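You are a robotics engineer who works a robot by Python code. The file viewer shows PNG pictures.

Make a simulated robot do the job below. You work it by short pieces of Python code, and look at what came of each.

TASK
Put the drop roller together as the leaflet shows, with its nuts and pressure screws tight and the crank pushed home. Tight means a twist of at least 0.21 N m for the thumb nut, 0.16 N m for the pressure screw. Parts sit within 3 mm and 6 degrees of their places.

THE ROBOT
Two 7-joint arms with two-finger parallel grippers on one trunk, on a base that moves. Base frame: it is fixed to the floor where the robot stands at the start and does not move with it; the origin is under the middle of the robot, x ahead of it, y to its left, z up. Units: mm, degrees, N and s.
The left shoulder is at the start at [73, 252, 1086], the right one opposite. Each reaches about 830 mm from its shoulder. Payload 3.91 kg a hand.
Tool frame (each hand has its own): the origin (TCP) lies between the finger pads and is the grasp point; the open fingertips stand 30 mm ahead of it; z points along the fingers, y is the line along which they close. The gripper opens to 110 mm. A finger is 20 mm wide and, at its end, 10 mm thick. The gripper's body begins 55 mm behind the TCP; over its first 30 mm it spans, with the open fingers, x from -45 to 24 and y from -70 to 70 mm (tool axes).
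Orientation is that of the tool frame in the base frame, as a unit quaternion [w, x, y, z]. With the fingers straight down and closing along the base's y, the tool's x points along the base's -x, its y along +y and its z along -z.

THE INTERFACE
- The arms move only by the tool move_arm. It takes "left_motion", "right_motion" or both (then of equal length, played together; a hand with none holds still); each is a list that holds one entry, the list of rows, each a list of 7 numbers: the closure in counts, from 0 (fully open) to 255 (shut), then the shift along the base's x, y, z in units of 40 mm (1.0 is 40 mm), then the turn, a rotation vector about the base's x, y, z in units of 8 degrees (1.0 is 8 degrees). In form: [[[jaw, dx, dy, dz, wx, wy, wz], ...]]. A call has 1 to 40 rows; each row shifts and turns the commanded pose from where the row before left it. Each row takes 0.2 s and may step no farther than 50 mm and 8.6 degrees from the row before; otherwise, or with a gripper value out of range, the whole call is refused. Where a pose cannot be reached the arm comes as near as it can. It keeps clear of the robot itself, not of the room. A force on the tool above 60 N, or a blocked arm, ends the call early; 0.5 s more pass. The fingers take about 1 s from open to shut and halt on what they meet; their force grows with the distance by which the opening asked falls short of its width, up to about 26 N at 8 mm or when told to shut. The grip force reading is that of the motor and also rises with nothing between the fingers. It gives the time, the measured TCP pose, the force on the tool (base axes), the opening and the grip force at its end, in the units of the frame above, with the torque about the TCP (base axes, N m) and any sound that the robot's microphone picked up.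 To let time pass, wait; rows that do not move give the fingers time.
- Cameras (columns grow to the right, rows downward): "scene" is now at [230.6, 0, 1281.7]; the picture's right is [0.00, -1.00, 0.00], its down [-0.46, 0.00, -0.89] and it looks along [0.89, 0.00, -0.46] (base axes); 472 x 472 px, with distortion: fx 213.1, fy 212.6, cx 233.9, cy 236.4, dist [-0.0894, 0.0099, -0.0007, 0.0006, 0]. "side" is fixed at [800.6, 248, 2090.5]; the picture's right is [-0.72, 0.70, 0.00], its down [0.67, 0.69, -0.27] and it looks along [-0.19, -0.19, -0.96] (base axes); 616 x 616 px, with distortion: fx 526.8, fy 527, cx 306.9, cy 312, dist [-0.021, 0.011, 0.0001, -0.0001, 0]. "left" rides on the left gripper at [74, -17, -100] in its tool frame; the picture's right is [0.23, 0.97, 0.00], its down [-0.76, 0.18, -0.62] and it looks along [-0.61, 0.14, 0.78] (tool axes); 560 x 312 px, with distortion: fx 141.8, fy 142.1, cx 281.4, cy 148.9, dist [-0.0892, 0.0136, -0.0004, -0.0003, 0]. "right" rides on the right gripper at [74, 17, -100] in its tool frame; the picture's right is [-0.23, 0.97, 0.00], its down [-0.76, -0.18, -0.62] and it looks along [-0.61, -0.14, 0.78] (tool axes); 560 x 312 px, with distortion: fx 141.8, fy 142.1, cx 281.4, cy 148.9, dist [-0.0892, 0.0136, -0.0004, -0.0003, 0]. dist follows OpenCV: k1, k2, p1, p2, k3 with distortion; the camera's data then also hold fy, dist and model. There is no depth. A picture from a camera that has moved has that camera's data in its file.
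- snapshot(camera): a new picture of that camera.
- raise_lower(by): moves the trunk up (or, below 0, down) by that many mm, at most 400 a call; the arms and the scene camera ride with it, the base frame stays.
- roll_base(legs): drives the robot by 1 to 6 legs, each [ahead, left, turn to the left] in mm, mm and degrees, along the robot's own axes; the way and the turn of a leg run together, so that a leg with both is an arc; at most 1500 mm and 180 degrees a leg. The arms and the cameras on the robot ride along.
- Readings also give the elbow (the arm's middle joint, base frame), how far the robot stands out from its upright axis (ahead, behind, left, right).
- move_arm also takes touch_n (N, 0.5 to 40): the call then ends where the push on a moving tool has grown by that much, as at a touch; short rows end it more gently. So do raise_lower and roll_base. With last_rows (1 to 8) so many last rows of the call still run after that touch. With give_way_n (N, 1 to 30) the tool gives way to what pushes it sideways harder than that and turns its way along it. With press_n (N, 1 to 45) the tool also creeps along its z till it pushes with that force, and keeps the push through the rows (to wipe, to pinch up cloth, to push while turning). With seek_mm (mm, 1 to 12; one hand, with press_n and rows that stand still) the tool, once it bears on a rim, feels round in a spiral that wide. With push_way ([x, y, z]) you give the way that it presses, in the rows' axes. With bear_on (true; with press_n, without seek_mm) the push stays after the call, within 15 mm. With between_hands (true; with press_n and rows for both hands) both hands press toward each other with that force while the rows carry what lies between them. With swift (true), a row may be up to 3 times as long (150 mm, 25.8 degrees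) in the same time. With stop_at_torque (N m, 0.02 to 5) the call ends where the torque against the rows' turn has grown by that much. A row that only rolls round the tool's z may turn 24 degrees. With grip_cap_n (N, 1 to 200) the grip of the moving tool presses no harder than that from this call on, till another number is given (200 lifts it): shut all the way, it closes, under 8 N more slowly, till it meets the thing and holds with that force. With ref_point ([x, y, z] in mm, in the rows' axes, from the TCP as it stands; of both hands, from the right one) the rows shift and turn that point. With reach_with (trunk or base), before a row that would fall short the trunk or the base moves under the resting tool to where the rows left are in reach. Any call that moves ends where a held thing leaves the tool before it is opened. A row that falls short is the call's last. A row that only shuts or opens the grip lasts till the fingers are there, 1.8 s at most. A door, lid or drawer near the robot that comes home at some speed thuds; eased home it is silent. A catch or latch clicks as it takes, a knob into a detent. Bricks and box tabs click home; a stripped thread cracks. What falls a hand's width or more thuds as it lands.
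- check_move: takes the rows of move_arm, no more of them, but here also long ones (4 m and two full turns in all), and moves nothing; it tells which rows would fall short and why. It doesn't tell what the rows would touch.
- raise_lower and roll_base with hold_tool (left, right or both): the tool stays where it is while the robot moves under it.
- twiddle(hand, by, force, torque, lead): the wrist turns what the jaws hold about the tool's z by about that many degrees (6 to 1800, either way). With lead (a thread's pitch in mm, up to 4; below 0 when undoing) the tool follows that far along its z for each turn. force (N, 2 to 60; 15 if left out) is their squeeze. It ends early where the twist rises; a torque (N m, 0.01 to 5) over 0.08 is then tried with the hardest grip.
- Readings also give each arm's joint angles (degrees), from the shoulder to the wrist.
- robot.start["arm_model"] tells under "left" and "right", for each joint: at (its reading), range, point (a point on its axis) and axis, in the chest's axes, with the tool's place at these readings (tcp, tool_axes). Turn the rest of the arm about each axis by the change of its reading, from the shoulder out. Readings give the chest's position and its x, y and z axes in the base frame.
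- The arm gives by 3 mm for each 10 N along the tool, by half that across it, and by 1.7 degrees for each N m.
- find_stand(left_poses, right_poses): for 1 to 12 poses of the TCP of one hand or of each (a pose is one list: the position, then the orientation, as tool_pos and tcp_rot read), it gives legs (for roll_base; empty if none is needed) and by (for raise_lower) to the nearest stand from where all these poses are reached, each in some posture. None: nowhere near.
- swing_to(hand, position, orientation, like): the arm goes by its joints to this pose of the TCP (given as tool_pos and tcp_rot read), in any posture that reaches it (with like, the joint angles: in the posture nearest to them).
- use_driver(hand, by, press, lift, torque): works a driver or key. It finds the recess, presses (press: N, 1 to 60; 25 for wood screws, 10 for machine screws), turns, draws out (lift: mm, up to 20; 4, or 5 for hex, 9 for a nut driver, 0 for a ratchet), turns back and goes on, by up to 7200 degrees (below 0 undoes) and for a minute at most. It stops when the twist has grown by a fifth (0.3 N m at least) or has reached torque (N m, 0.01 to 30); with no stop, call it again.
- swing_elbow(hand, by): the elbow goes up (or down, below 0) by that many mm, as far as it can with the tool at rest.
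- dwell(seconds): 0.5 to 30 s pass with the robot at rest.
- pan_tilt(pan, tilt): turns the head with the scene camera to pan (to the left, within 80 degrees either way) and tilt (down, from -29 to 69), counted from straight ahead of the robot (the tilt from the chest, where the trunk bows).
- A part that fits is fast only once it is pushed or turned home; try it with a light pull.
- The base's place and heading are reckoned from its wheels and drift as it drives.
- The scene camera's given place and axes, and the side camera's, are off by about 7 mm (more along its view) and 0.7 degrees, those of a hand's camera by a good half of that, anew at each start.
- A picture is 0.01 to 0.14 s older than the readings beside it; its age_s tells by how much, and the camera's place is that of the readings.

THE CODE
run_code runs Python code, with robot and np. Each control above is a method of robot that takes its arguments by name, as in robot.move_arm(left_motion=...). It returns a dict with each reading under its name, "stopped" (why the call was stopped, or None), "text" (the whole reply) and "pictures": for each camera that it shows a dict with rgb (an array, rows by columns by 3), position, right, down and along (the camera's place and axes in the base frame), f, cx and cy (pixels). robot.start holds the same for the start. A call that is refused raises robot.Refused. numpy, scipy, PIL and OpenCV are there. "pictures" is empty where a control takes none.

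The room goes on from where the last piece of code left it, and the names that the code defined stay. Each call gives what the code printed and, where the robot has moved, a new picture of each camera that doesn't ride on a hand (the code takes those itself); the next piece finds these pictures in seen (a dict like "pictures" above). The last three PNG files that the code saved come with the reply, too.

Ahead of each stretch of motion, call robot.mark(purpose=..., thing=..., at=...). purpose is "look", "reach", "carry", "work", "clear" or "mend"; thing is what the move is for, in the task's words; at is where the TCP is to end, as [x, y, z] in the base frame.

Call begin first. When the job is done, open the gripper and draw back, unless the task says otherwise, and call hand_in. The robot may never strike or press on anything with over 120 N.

Request:
begin()

```text
The code runs in /workdir/runs/start0.
time: 0.0
left_tool_pos: [316.3, 181.8, 1174.4]
left_tcp_rot: [0.0, -0.001, 1.0, -0.001]
left_wrist_force: [-0.6, 0.0, -0.1]
left_torque: [0.0, 0.0, 0.0]
left_gripper_width: 110.2
left_grip_force: 0.1
left_joint angles: [146.4, 41.4, -62.5, 119.2, -47.5, 115.2, -87.2]
left_elbow: [307.3, 455.0, 1212.7]
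right_tool_pos: [350.7, -97.5, 1209.6]
right_tcp_rot: [0.001, 0.0, 1.0, 0.0]
right_wrist_force: [0.1, -0.5, -0.2]
right_torque: [0.02, -0.01, 0.02]
right_gripper_width: 110.0
right_grip_force: 0.0
right_joint angles: [150.5, 25.2, -66.6, 103.0, -52.0, 115.2, -87.7]
right_elbow: [341.0, -368.1, 1253.7]
trunk travel left (down, up): [-350.0, 164.0]
robot x, y, heading: [-1.2, -0.9, -0.2]
stands out: [422.0, 306.0, 527.0, 440.0]
chest position: [56.3, -0.1, 1095.6]
chest axes: [[0.8595, 0.0, -0.5112], [0.0, 1.0, 0.0], [0.5112, 0.0, 0.8595]]
head pan, tilt: [0.0, 27.1]
at 0 s; pictures: scene, side
```

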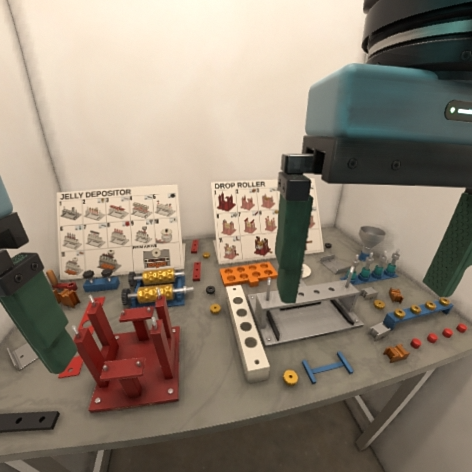

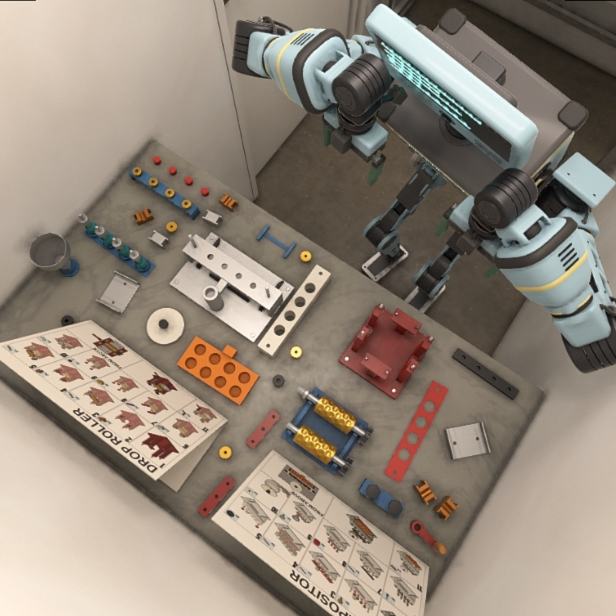

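```python
import numpy as np, cv2, json
from PIL import Image
print(robot.start.keys())
print(robot.start['arm_model'])
print([m for m in dir(robot) if not m.startswith('_')])
def snap(c):
    r=robot.snapshot(camera=c)
    return r['pictures'][c]
def save(p,name,box=None,s=2):
    im=p['rgb'] if isinstance(p,dict) else p
    if box is not None:
        x0,y0,x1,y1=box; im=im[y0:y1,x0:x1]
    im=cv2.resize(np.ascontiguousarray(im),None,fx=s,fy=s,interpolation=cv2.INTER_CUBIC)
    Image.fromarray(im).save(name)
P0={c:snap(c) for c in ['scene','side','left','right']}
for c in P0: print(c,{k:v for k,v in P0[c].items() if k!='rgb'})
save(P0['side'],'side.png',s=2)
save(P0['left'],'left.png',s=2)
save(P0['right'],'right.png',s=2)
```

```text
dict_keys(['stopped', 'text', 'time', 'left_tool_pos', 'left_tcp_rot', 'left_wrist_force', 'left_torque', 'left_gripper_width', 'left_grip_force', 'left_joint angles', 'left_elbow', 'right_tool_pos', 'right_tcp_rot', 'right_wrist_force', 'right_torque', 'right_gripper_width', 'right_grip_force', 'right_joint angles', 'right_elbow', 'trunk travel left (down, up)', 'robot x, y, heading', 'stands out', 'chest position', 'chest axes', 'head pan, tilt', 'pictures', 'arm_model'])
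{'left': {'at': [146.42, 41.37, -62.55, 119.25, -47.54, 115.16, -87.23], 'range': [[-66.0, 170.0], [-23.0, 147.0], [-147.0, 147.0], [2.0, 144.0], [-164.0, 164.0], [-115.0, 115.0], [-172.0, 172.0]], 'point': [[20.0, 182.0, 0.0], [20.0, 252.0, 0.0], [61.4, 318.0, 62.4], [156.4, 452.0, 230.4], [141.3, 370.7, 291.4], [88.0, 181.8, 363.1], [116.2, 181.8, 315.9]], 'axis': [[0.0, -1.0, 0.0], [-0.8331, 0.0, 0.5531], [-0.4151, -0.6609, -0.6252], [0.9078, -0.346, -0.237], [0.2549, 0.904, -0.3434], [0.8585, -0.0481, 0.5105], [-0.5111, 0.0002, 0.8595]], 'slides': [False, False, False, False, False, False, False], 'tcp': [185.2, 181.8, 199.8], 'tool_axes': [[-0.8595, -0.0001, -0.5111], [0.0, 1.0, -0.0003], [0.5111, -0.0002, -0.8595]]}, 'right': {'at': [150.46, 25.23, -66.56, 102.95, -52.03, 115.15, -87.7], 'range': [[-66.0, 170.0], [-23.0, 147.0], [-147.0, 147.0], [2.0, 144.0], [-164.0, 164.0], [-115.0, 115.0], [-172.0, 172.0]], 'point': [[20.0, -182.0, 0.0], [20.0, -252.0, 0.0], [64.5, -294.6, 78.6], [163.8, -369.0, 278.0], [151.3, -287.0, 338.7], [99.2, -98.0, 411.0], [127.4, -98.0, 363.8]], 'axis': [[0.0, -1.0, 0.0], [0.87, 0.0, -0.493], [0.446, -0.4263, 0.787], [-0.8818, -0.3598, 0.3048], [-0.2493, 0.9044, 0.3464], [-0.8581, -0.0405, -0.5118], [0.5123, 0.0002, -0.8588]], 'slides': [False, False, False, False, False, False, False], 'tcp': [196.6, -98.0, 247.9], 'tool_axes': [[-0.8588, -0.0004, -0.5123], [-0.0004, 1.0, 0.0], [0.5123, 0.0002, -0.8588]]}}
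['Refused', 'start']
scene {'position': array([ 230.6,    0. , 1281.7]), 'right': array([ 0., -1.,  0.]), 'down': array([-0.4558,  0.    , -0.8901]), 'along': array([ 0.8901,  0.    , -0.4558]), 'f': 213.1, 'cx': 233.9, 'cy': 236.4, 'fy': 212.6, 'dist': array([-0.0894,  0.0099, -0.0007,  0.0006,  0.    ]), 'model': 'radial', 'age_s': 0.026}
side {'position': array([ 800.6,  248. , 2090.5]), 'right': array([-0.7169,  0.6972,  0.    ]), 'down': array([ 0.671 ,  0.6899, -0.2719]), 'along': array([-0.1895, -0.1949, -0.9623]), 'f': 526.8, 'cx': 306.9, 'cy': 312.0, 'fy': 527.0, 'dist': array([-0.021 ,  0.011 ,  0.0001, -0.0001,  0.    ]), 'model': 'radial', 'age_s': 0.067}
left {'position': array([ 242.6,  164. , 1272.6]), 'right': array([-2.263e-01,  9.740e-01, -5.000e-04]), 'down': array([0.7616, 0.1772, 0.6233]), 'along': array([ 0.6071,  0.1407, -0.782 ]), 'f': 141.8, 'cx': 281.4, 'cy': 148.9, 'fy': 142.1, 'dist': array([-0.0892,  0.0136, -0.0004, -0.0003,  0.    ]), 'model': 'radial', 'age_s': 0.039}
right {'position': array([ 277.7,  -82.8, 1308.9]), 'right': array([ 2.263e-01,  9.740e-01, -6.000e-04]), 'down': array([ 0.7618, -0.1765,  0.6235]), 'along': array([ 0.6072, -0.1416, -0.7819]), 'f': 141.8, 'cx': 281.4, 'cy': 148.9, 'fy': 142.1, 'dist': array([-0.0892,  0.0136, -0.0004, -0.0003,  0.    ]), 'model': 'radial', 'age_s': 0.016}
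at 0 s; pictures: side.png, left.png, right.png
```

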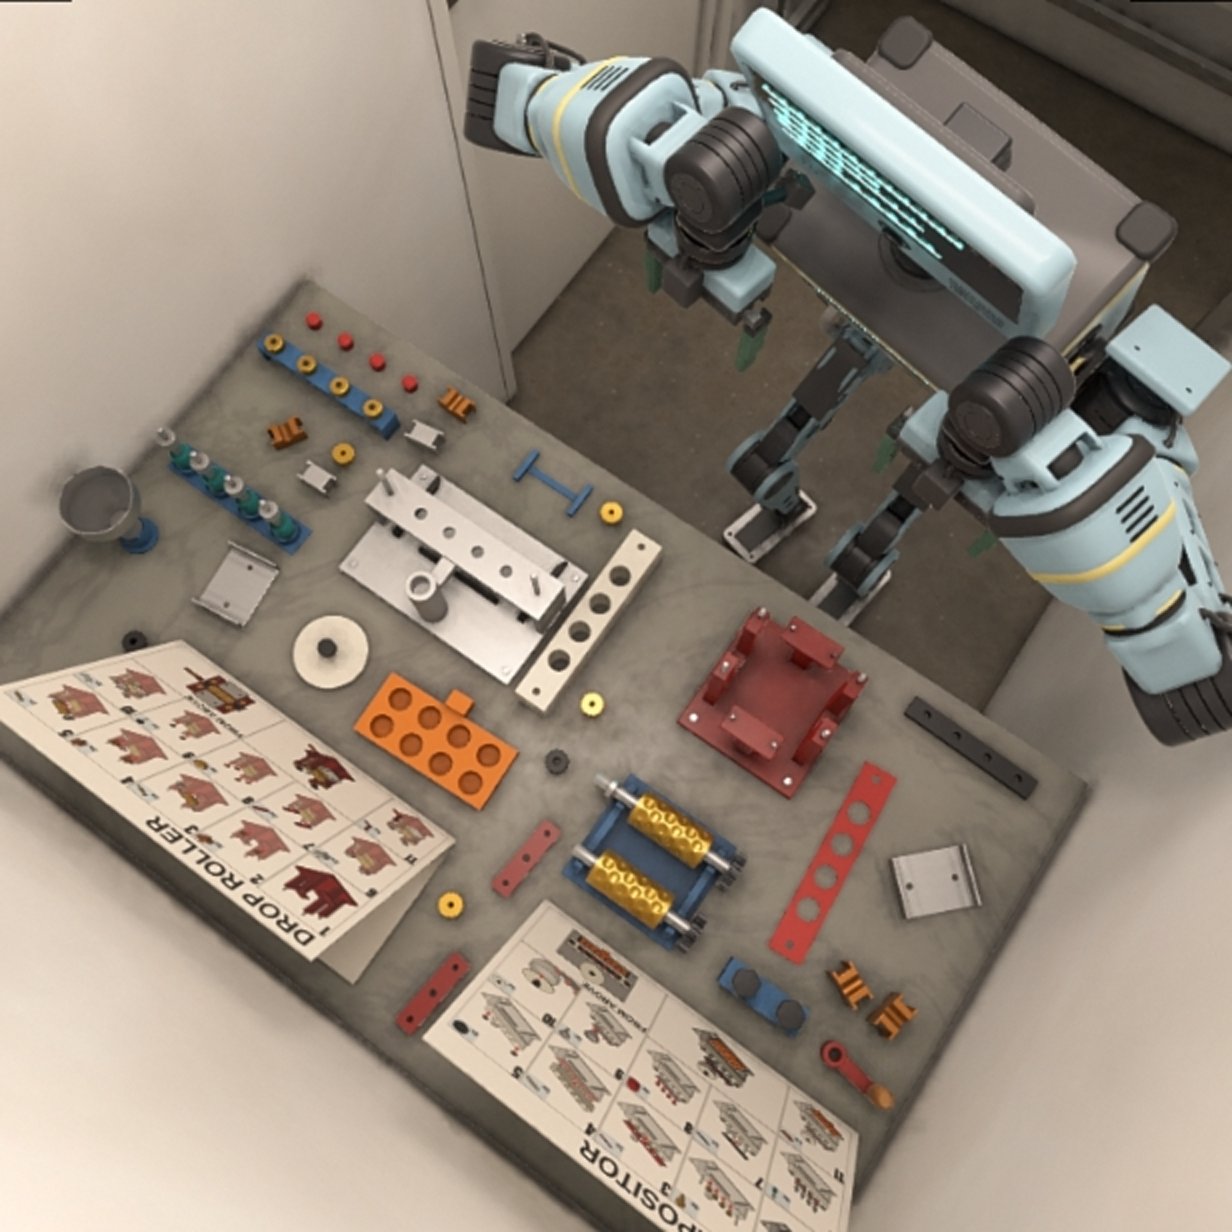

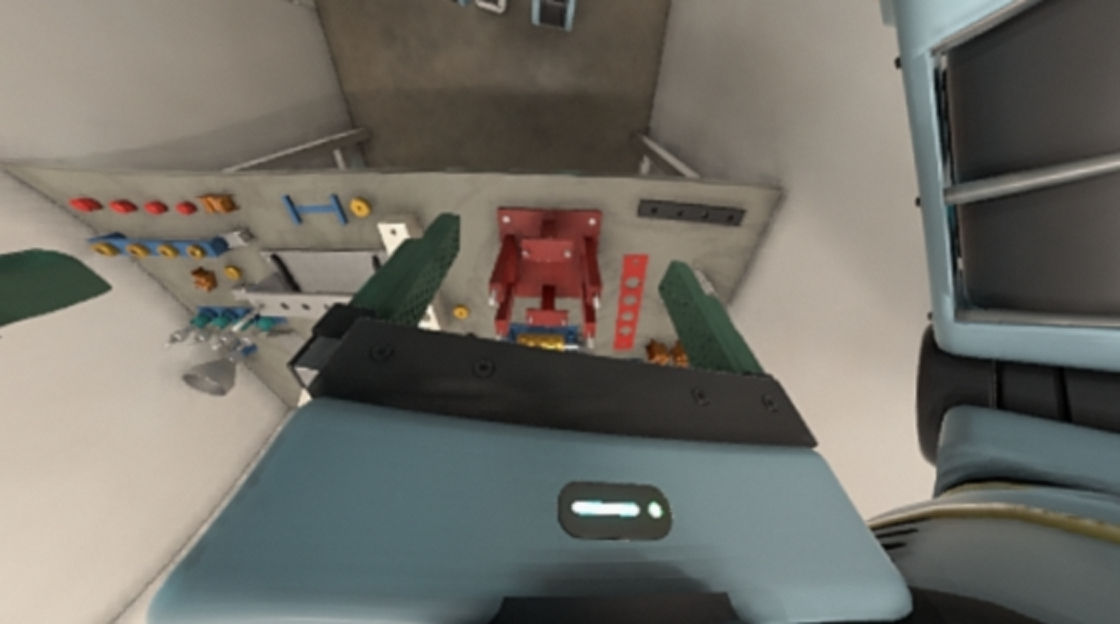

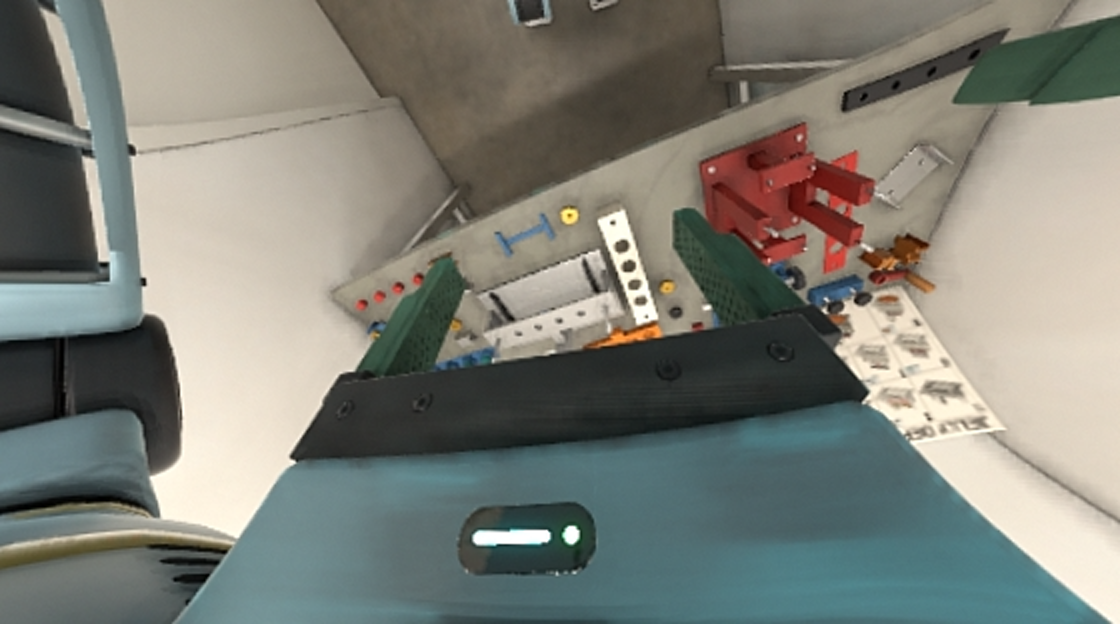

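```python
from scipy.spatial.transform import Rotation as Rot
def K(p): return np.array([[p['f'],0,p['cx']],[0,p['fy'],p['cy']],[0,0,1.]])
def Rm(p):
    M=np.array([p['right'],p['down'],p['along']],float)
    U,S,Vt=np.linalg.svd(M); return U@Vt
def proj(p,X):
    X=np.atleast_2d(np.array(X,float)); c=(X-p['position'])@Rm(p).T
    x=c[:,0]/c[:,2]; y=c[:,1]/c[:,2]; k1,k2,p1,p2,k3=p['dist']; r2=x*x+y*y
    d=1+k1*r2+k2*r2*r2+k3*r2**3
    xd=x*d+2*p1*x*y+p2*(r2+2*x*x); yd=y*d+p1*(r2+2*y*y)+2*p2*x*y
    return np.c_[p['f']*xd+p['cx'],p['fy']*yd+p['cy']]
def ray(p,uv):
    u=cv2.undistortPointsIter(np.array(uv,float).reshape(-1,1,2),K(p),np.array(p['dist'],float),None,None,(3,100,1e-9)).reshape(-1,2)[0]
    d=np.r_[u,1]@Rm(p); return d/np.linalg.norm(d)
def onz(p,uv,z):
    d=ray(p,uv); return p['position']+d*(z-p['position'][2])/d[2]
def tri(*obs):
    A=np.zeros((3,3));b=np.zeros(3)
    for p,uv in obs:
        d=ray(p,uv);M=np.eye(3)-np.outer(d,d);A+=M;b+=M@p['position']
    X=np.linalg.solve(A,b)
    return X,[float(np.linalg.norm(np.cross(ray(p,uv),X-p['position']))) for p,uv in obs]
np.set_printoptions(precision=1,suppress=True,linewidth=150)
save(P0['scene'],'a.png',(200,170,340,280),8)
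save(P0['side'],'b.png',(0,310,240,500),5)
save(P0['scene'],'c.png',(0,220,240,450),5)
```

```text
at 0 s; pictures: a.png, b.png, c.png
```

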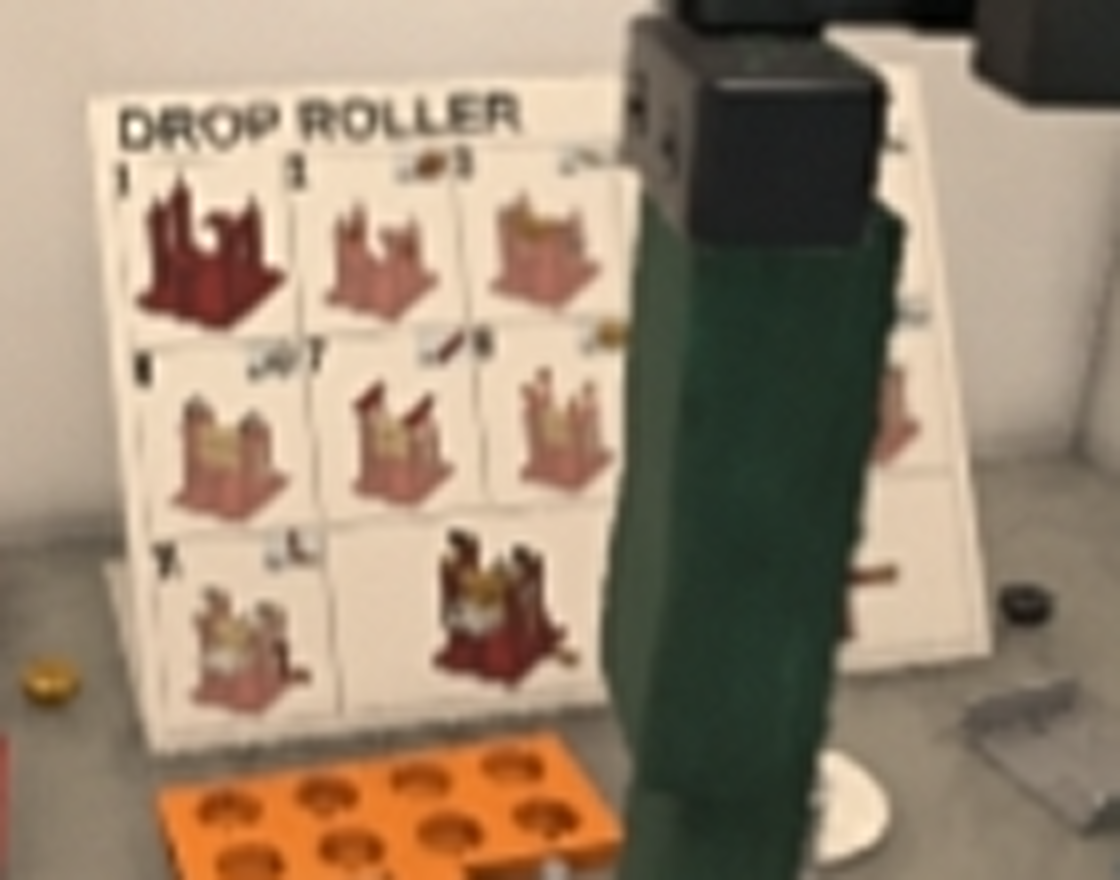

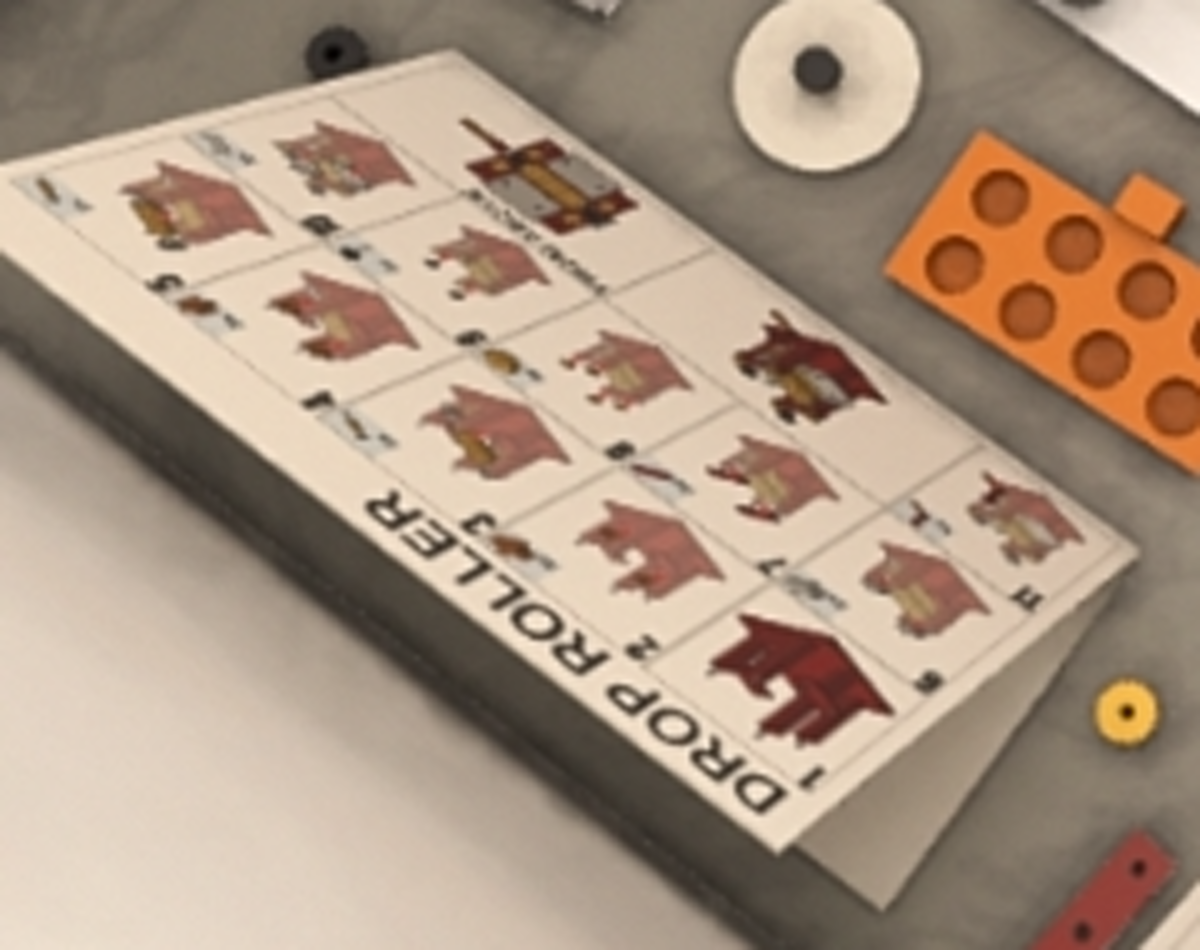

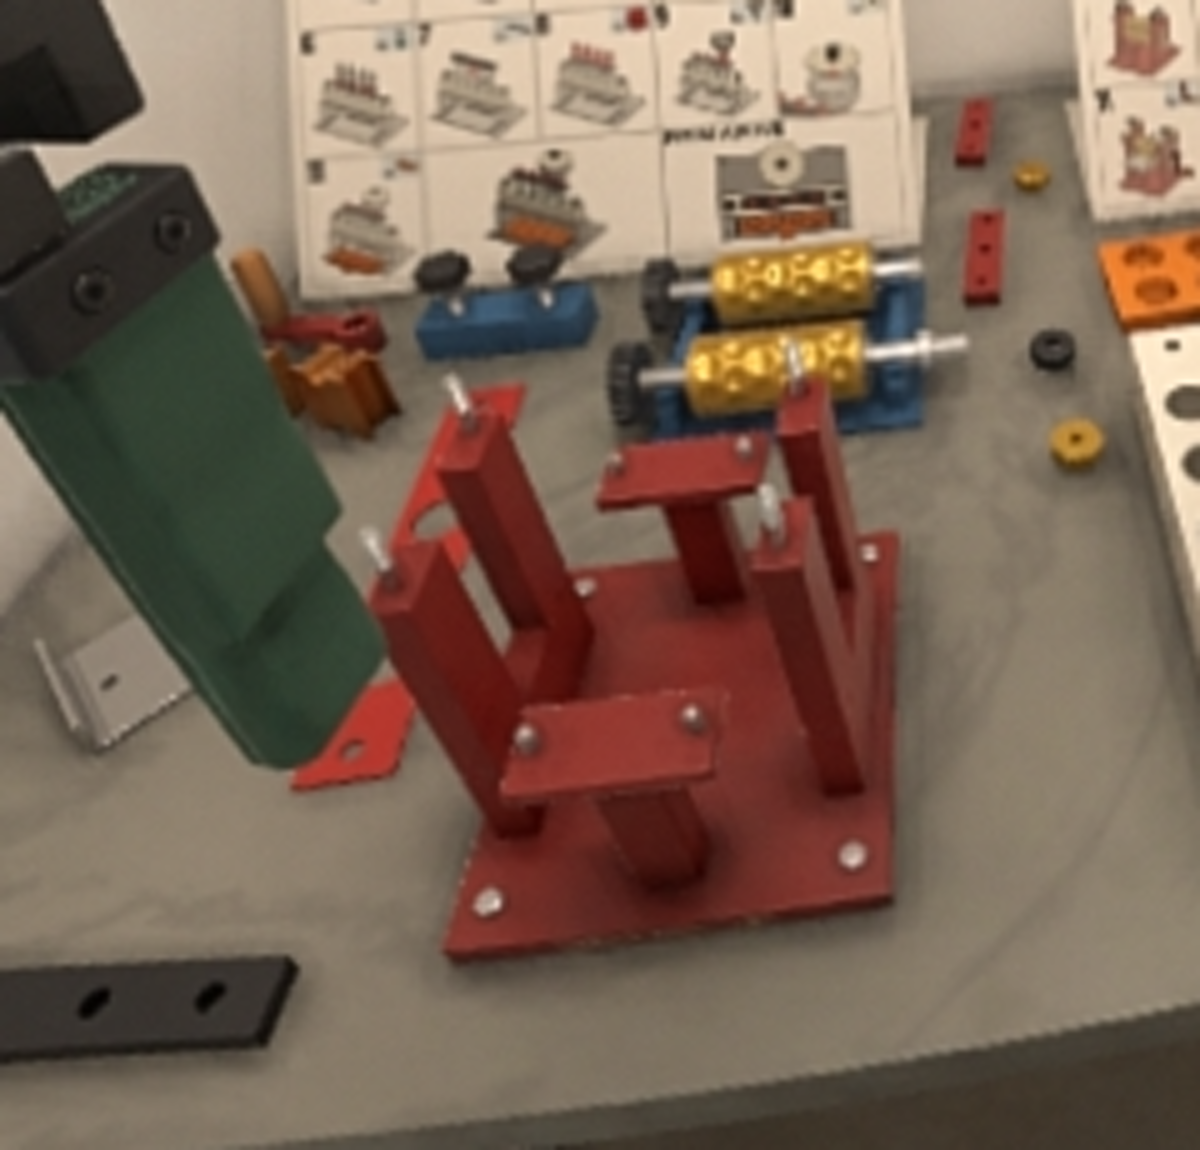

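```python
def px(uv,box=(0,0),s=1): return ((np.array(uv,float)+.5)/s-.5+np.array(box[:2]))
S,C=P0['side'],P0['scene']
prs={'ynut':((592,704),(1077,438)),'bnut':((557,762),(1052,345)),'ynut2':((450,905),(1030,173)),
 'boltNR':((762,612),(770,490)),'boltFR':((726,665),(793,348)),'boltNL':((862,678),(372,535)),'boltFL':((828,733),(452,383)),
 'basFR':((694,717),(868,552)),'basFL':((788,781),(586,587)),'capA':((527,858),(985,247)),'capB':((433,993),(975,126))}
for k,(a,b) in prs.items():
    print(k,tri((S,px(a,s=2)),(C,px(b,(0,220),5))))
lf={'TL':((780,852),(88,97)),'BL':((1138,552),(155,750)),'BR':((455,48),(990,655))}
L={}
for k,(a,b) in lf.items():
    L[k],e=tri((S,px(a,(0,310),5)),(C,px(b,(200,170),8))); print(k,L[k],e)
def rect(p,O,ex,ey,w,h,res):
    # O top-left, ex to right, ey down (unit), w,h mm, res px/mm
    gx,gy=np.meshgrid(np.arange(int(w*res))/res,np.arange(int(h*res))/res)
    X=np.array(O,float)+gx.reshape(-1,1)*np.array(ex)+gy.reshape(-1,1)*np.array(ey)
    uv=proj(p,X).reshape(gx.shape+(2,)).astype(np.float32)
    return cv2.remap(np.ascontiguousarray(p['rgb']),uv[...,0],uv[...,1],cv2.INTER_LANCZOS4)
ex=L['BR']-L['BL'];W=np.linalg.norm(ex);ex/=W
ey=L['BL']-L['TL'];ey-=ex*(ey@ex);H=np.linalg.norm(ey);ey/=H
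print(W,H,ex*100,ey*100)
Image.fromarray(rect(S,L['TL']-10*ex-10*ey,ex,ey,W+20,H+20,3.5)).save('a.png')
```

```text
ynut (array([645.2,  50.3, 856.4]), [0.22868915139364315, 0.22868915139366436])
bnut (array([722.5,  71.3, 854. ]), [0.23550992195635445, 0.23550992195632695])
ynut2 (array([921.5, 106.2, 851.9]), [1.7663878034718012, 1.7663878034717884])
boltNR (array([ 466.4,  129.3, 1014.2]), [0.620337146115493, 0.6203371461154874])
boltFR (array([ 535.4,  142.9, 1013.6]), [0.5456005908985287, 0.5456005908985335])
boltNL (array([ 442.9,  252.4, 1012.6]), [0.3676612746179514, 0.3676612746179928])
boltFL (array([ 511.9,  266.6, 1013. ]), [0.9529955433253967, 0.9529955433253372])
basFR (array([569.4, 145.5, 856.3]), [0.45558280800780976, 0.4555828080078551])
basFL (array([544.6, 275.3, 855. ]), [0.7845201606770752, 0.784520160677082])
capA (array([823.3, 127.3, 853. ]), [0.029762265807830708, 0.02976226580781497])
capB (array([999.3, 162.5, 848.9]), [0.6298537395945973, 0.629853739594636])
TL [1017.7   84.9 1106.2] [1.22751601068618, 1.2275160106861478]
BL [869.9  53.8 844.9] [0.2781071725396641, 0.27810717253969736]
BR [ 948.8 -358.7  846.6] [1.64808098339191, 1.6480809833920862]
420.0107259844294 301.7476283011259 [ 18.8 -98.2   0.4] [-49.1  -9.7 -86.6]
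at 0 s; pictures: a.png
```

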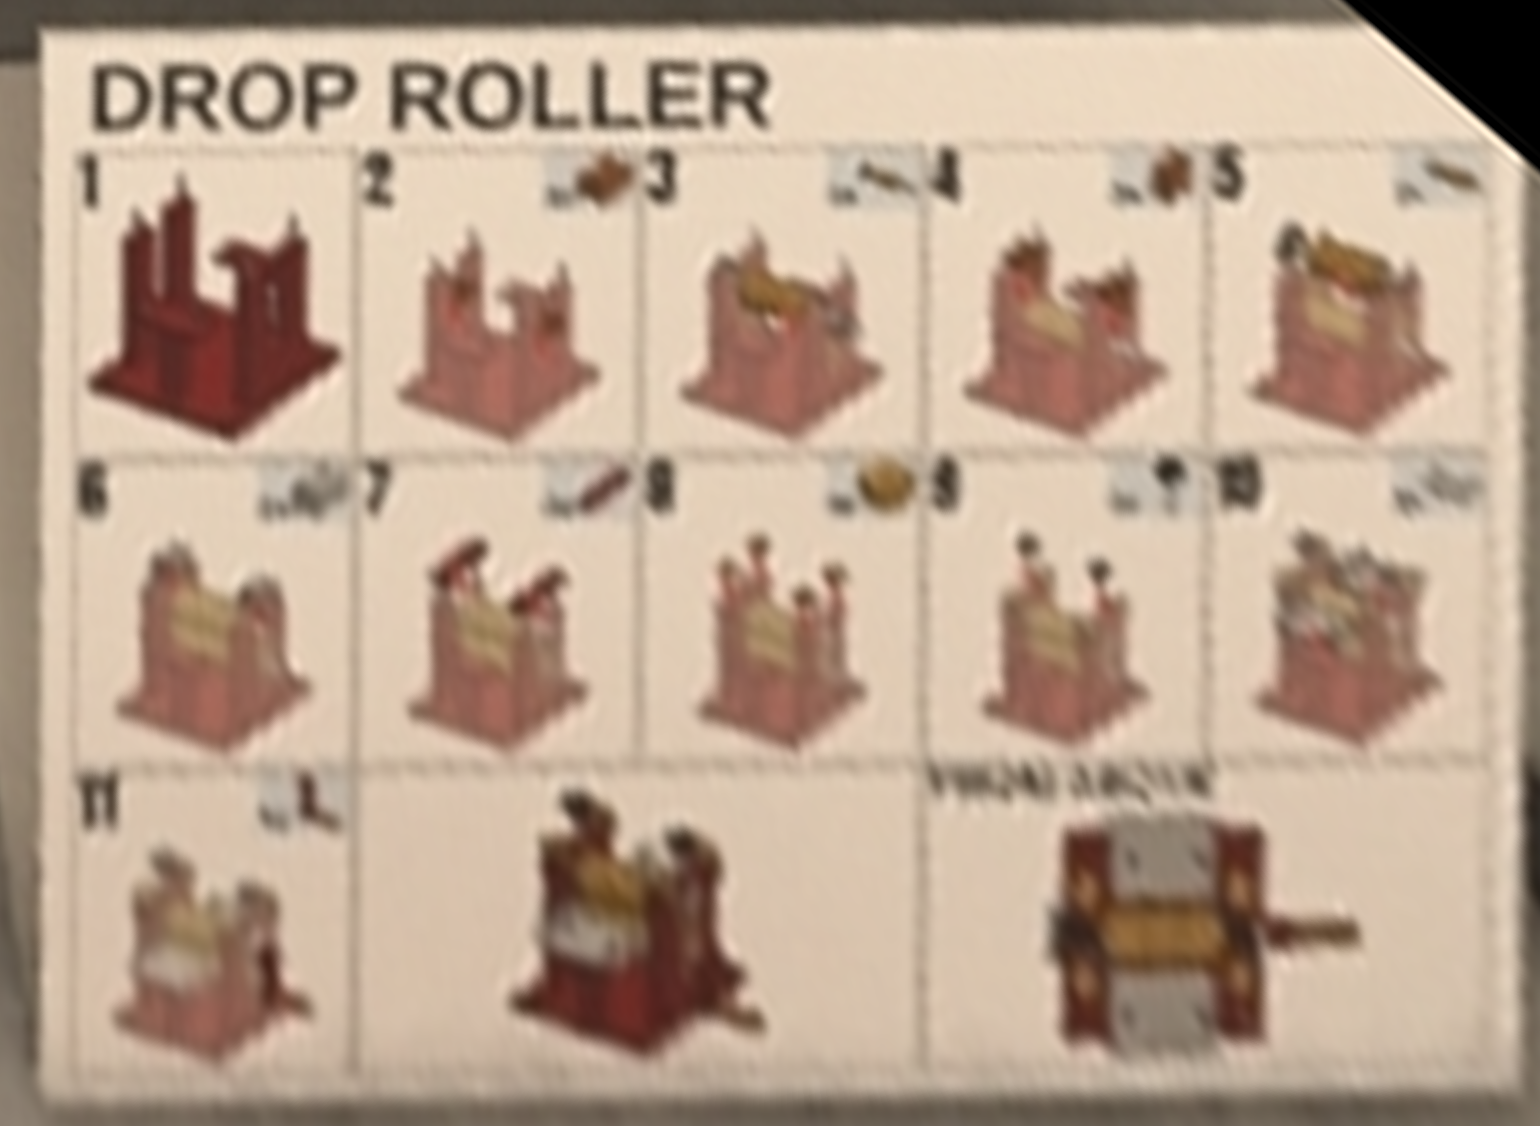

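```python
def top(p,x0,x1,y0,y1,z,res,grid=50):
    # image up = +x, image left = +y
    im=rect(p,[x1,y1,z],[0,-1,0],[-1,0,0],y1-y0,x1-x0,res).copy()
    if grid:
        for x in range(int(np.ceil(x0/grid))*grid,int(x1)+1,grid):
            r=int(round((x1-x)*res)); cv2.line(im,(0,r),(12,r),(0,255,255),1); cv2.putText(im,str(x),(14,r+4),0,.45,(0,255,255),1)
            for y in range(int(np.ceil(y0/grid))*grid,int(y1)+1,grid):
                c=int(round((y1-y)*res)); cv2.drawMarker(im,(c,r),(0,255,255),cv2.MARKER_CROSS,5,1)
        for y in range(int(np.ceil(y0/grid))*grid,int(y1)+1,grid):
            c=int(round((y1-y)*res)); cv2.line(im,(c,0),(c,12),(0,255,255),1); cv2.putText(im,str(y),(c-14,26),0,.45,(0,255,255),1)
    return im
Image.fromarray(top(S,330,1080,-50,650,855,2)).save('a.png')
Image.fromarray(top(S,380,1080,-680,50,855,2)).save('b.png')
save(C,'c.png',(236,220,472,450),5)
```

```text
at 0 s; pictures: a.png, b.png, c.png
```

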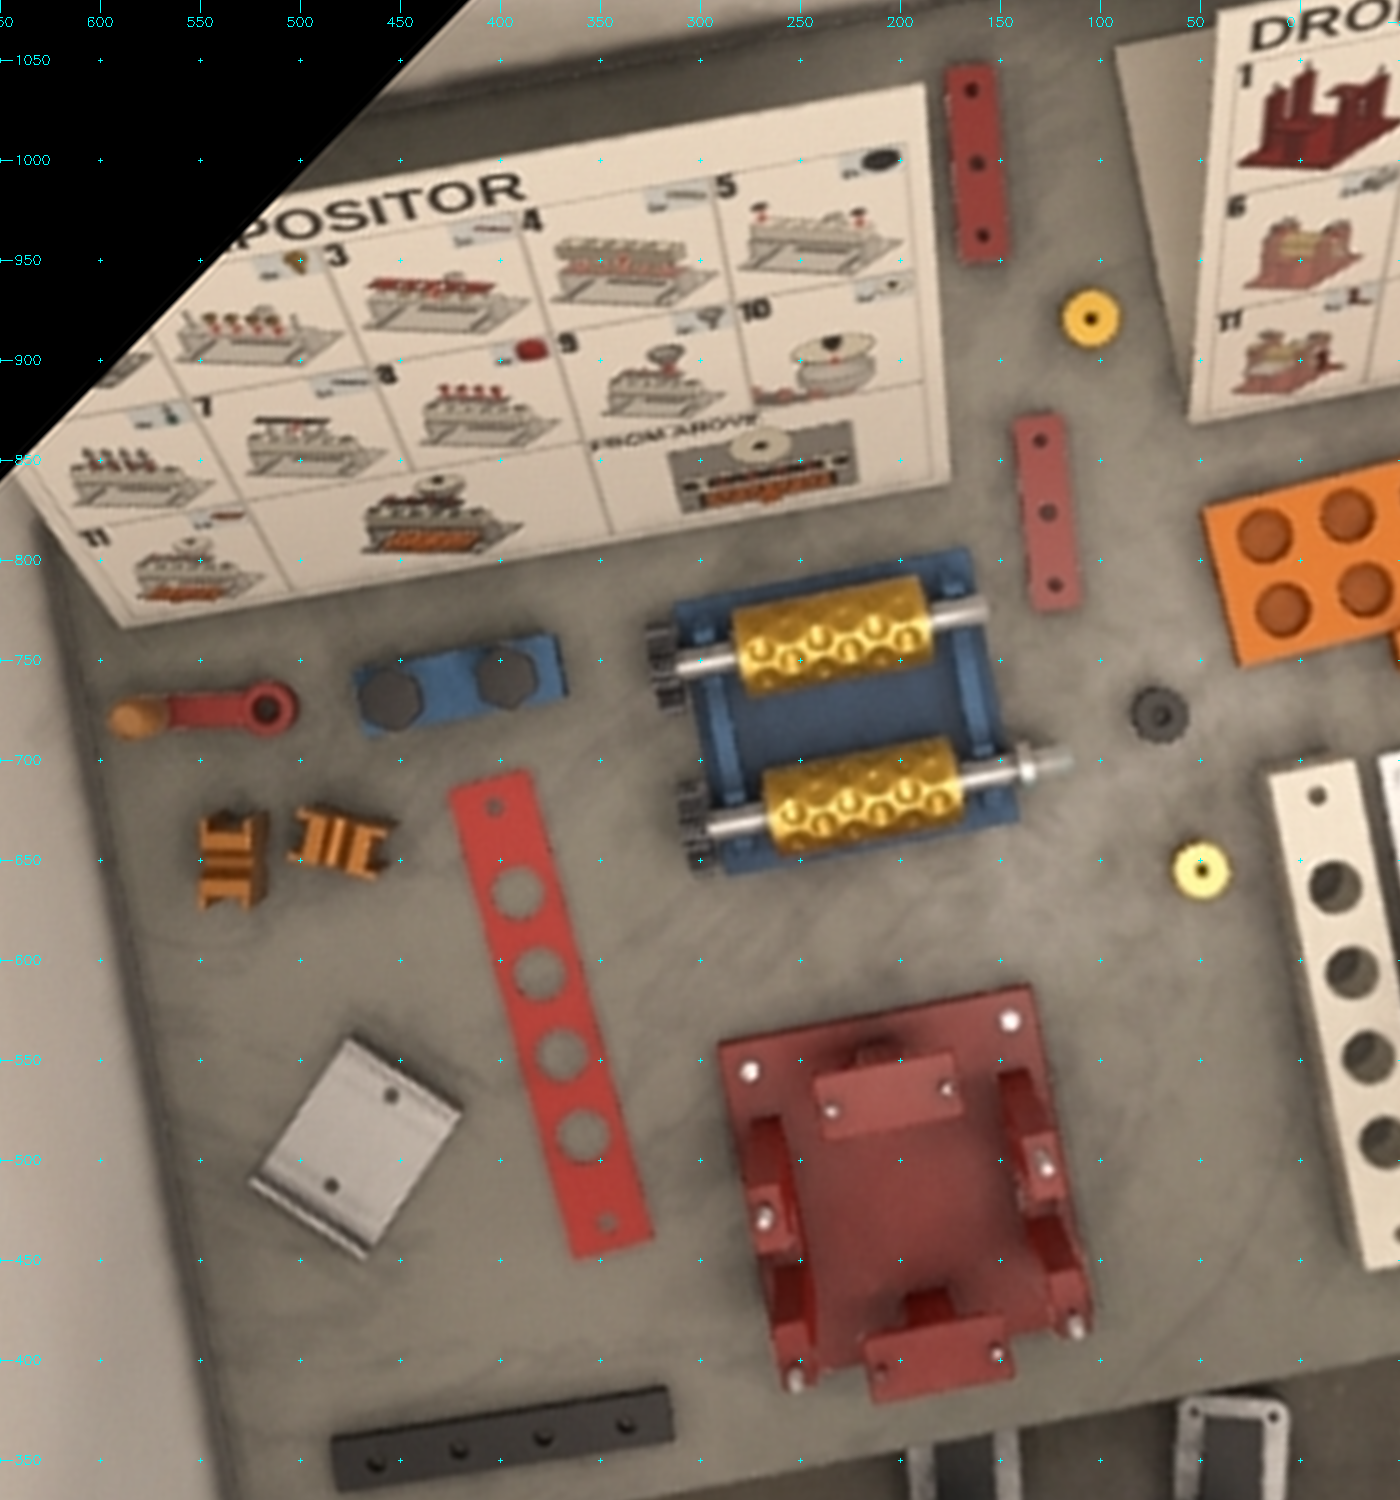

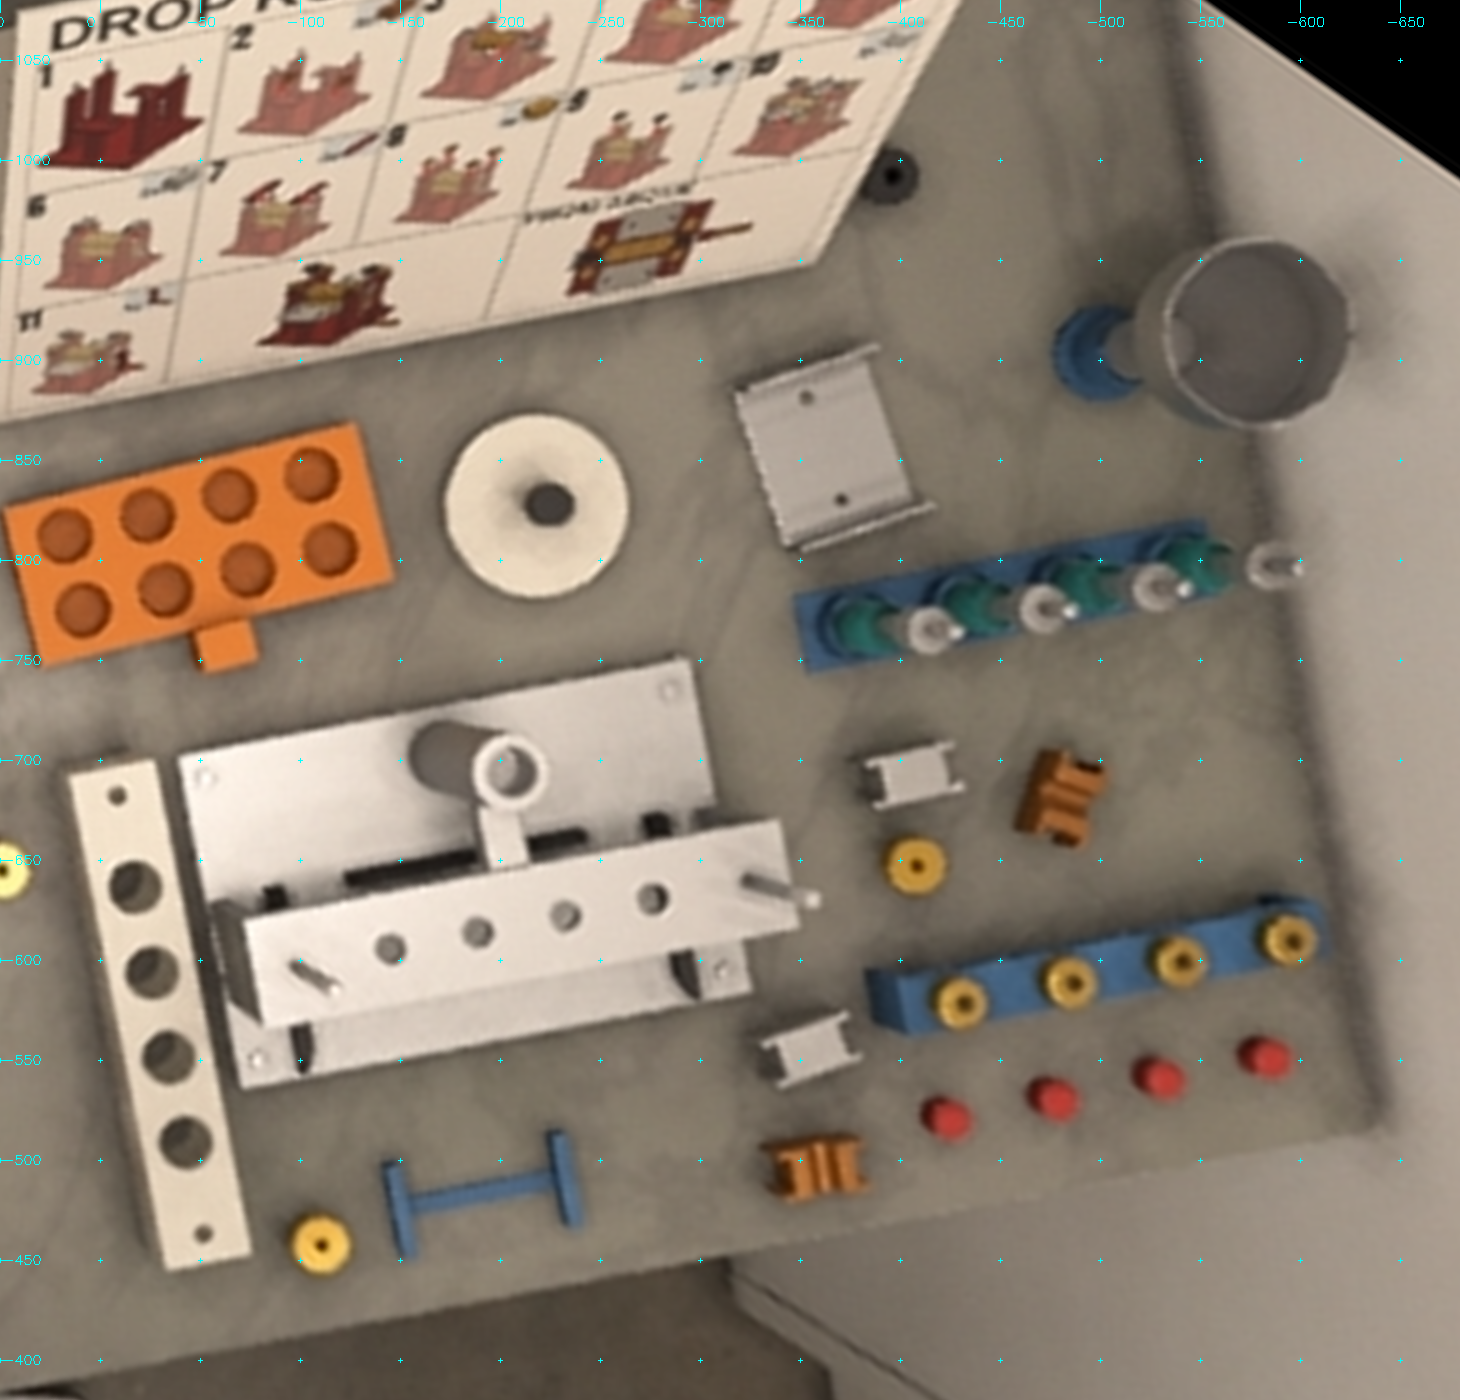

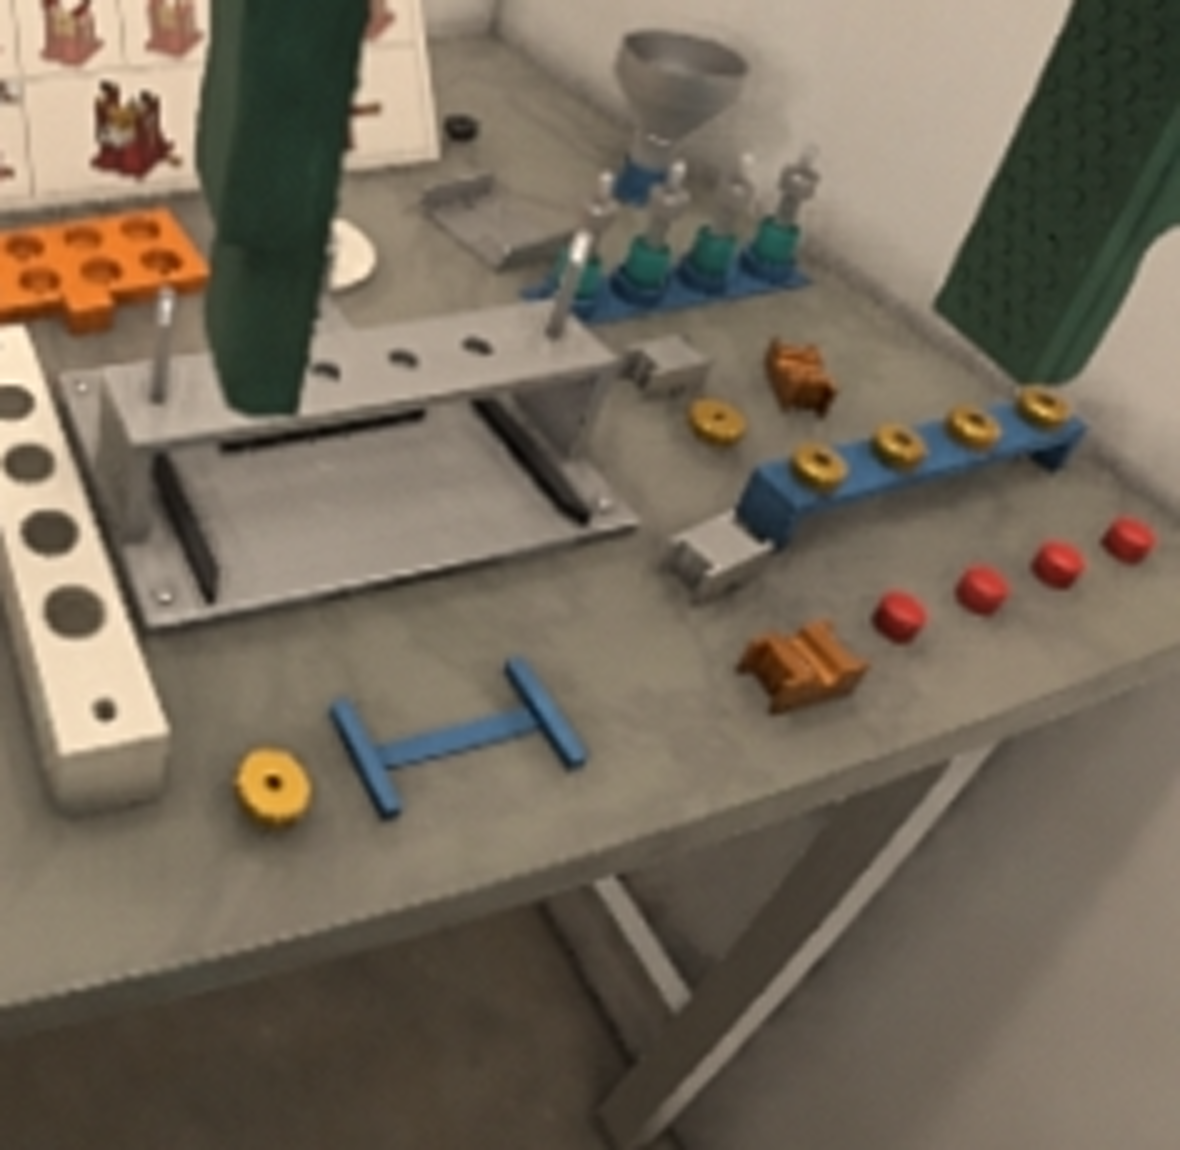

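```python
save(C,'a.png',(60,280,200,420),9)
save(S,'b.png',(330,290,445,405),10)
a=cv2.resize(P0['left']['rgb'][90:185,225:325],None,fx=8,fy=8,interpolation=cv2.INTER_CUBIC)
b=cv2.resize(P0['right']['rgb'][52:147,342:442],None,fx=8,fy=8,interpolation=cv2.INTER_CUBIC)
Image.fromarray(np.hstack([a,b])).save('c.png')
```

```text
at 0 s; pictures: a.png, b.png, c.png
```

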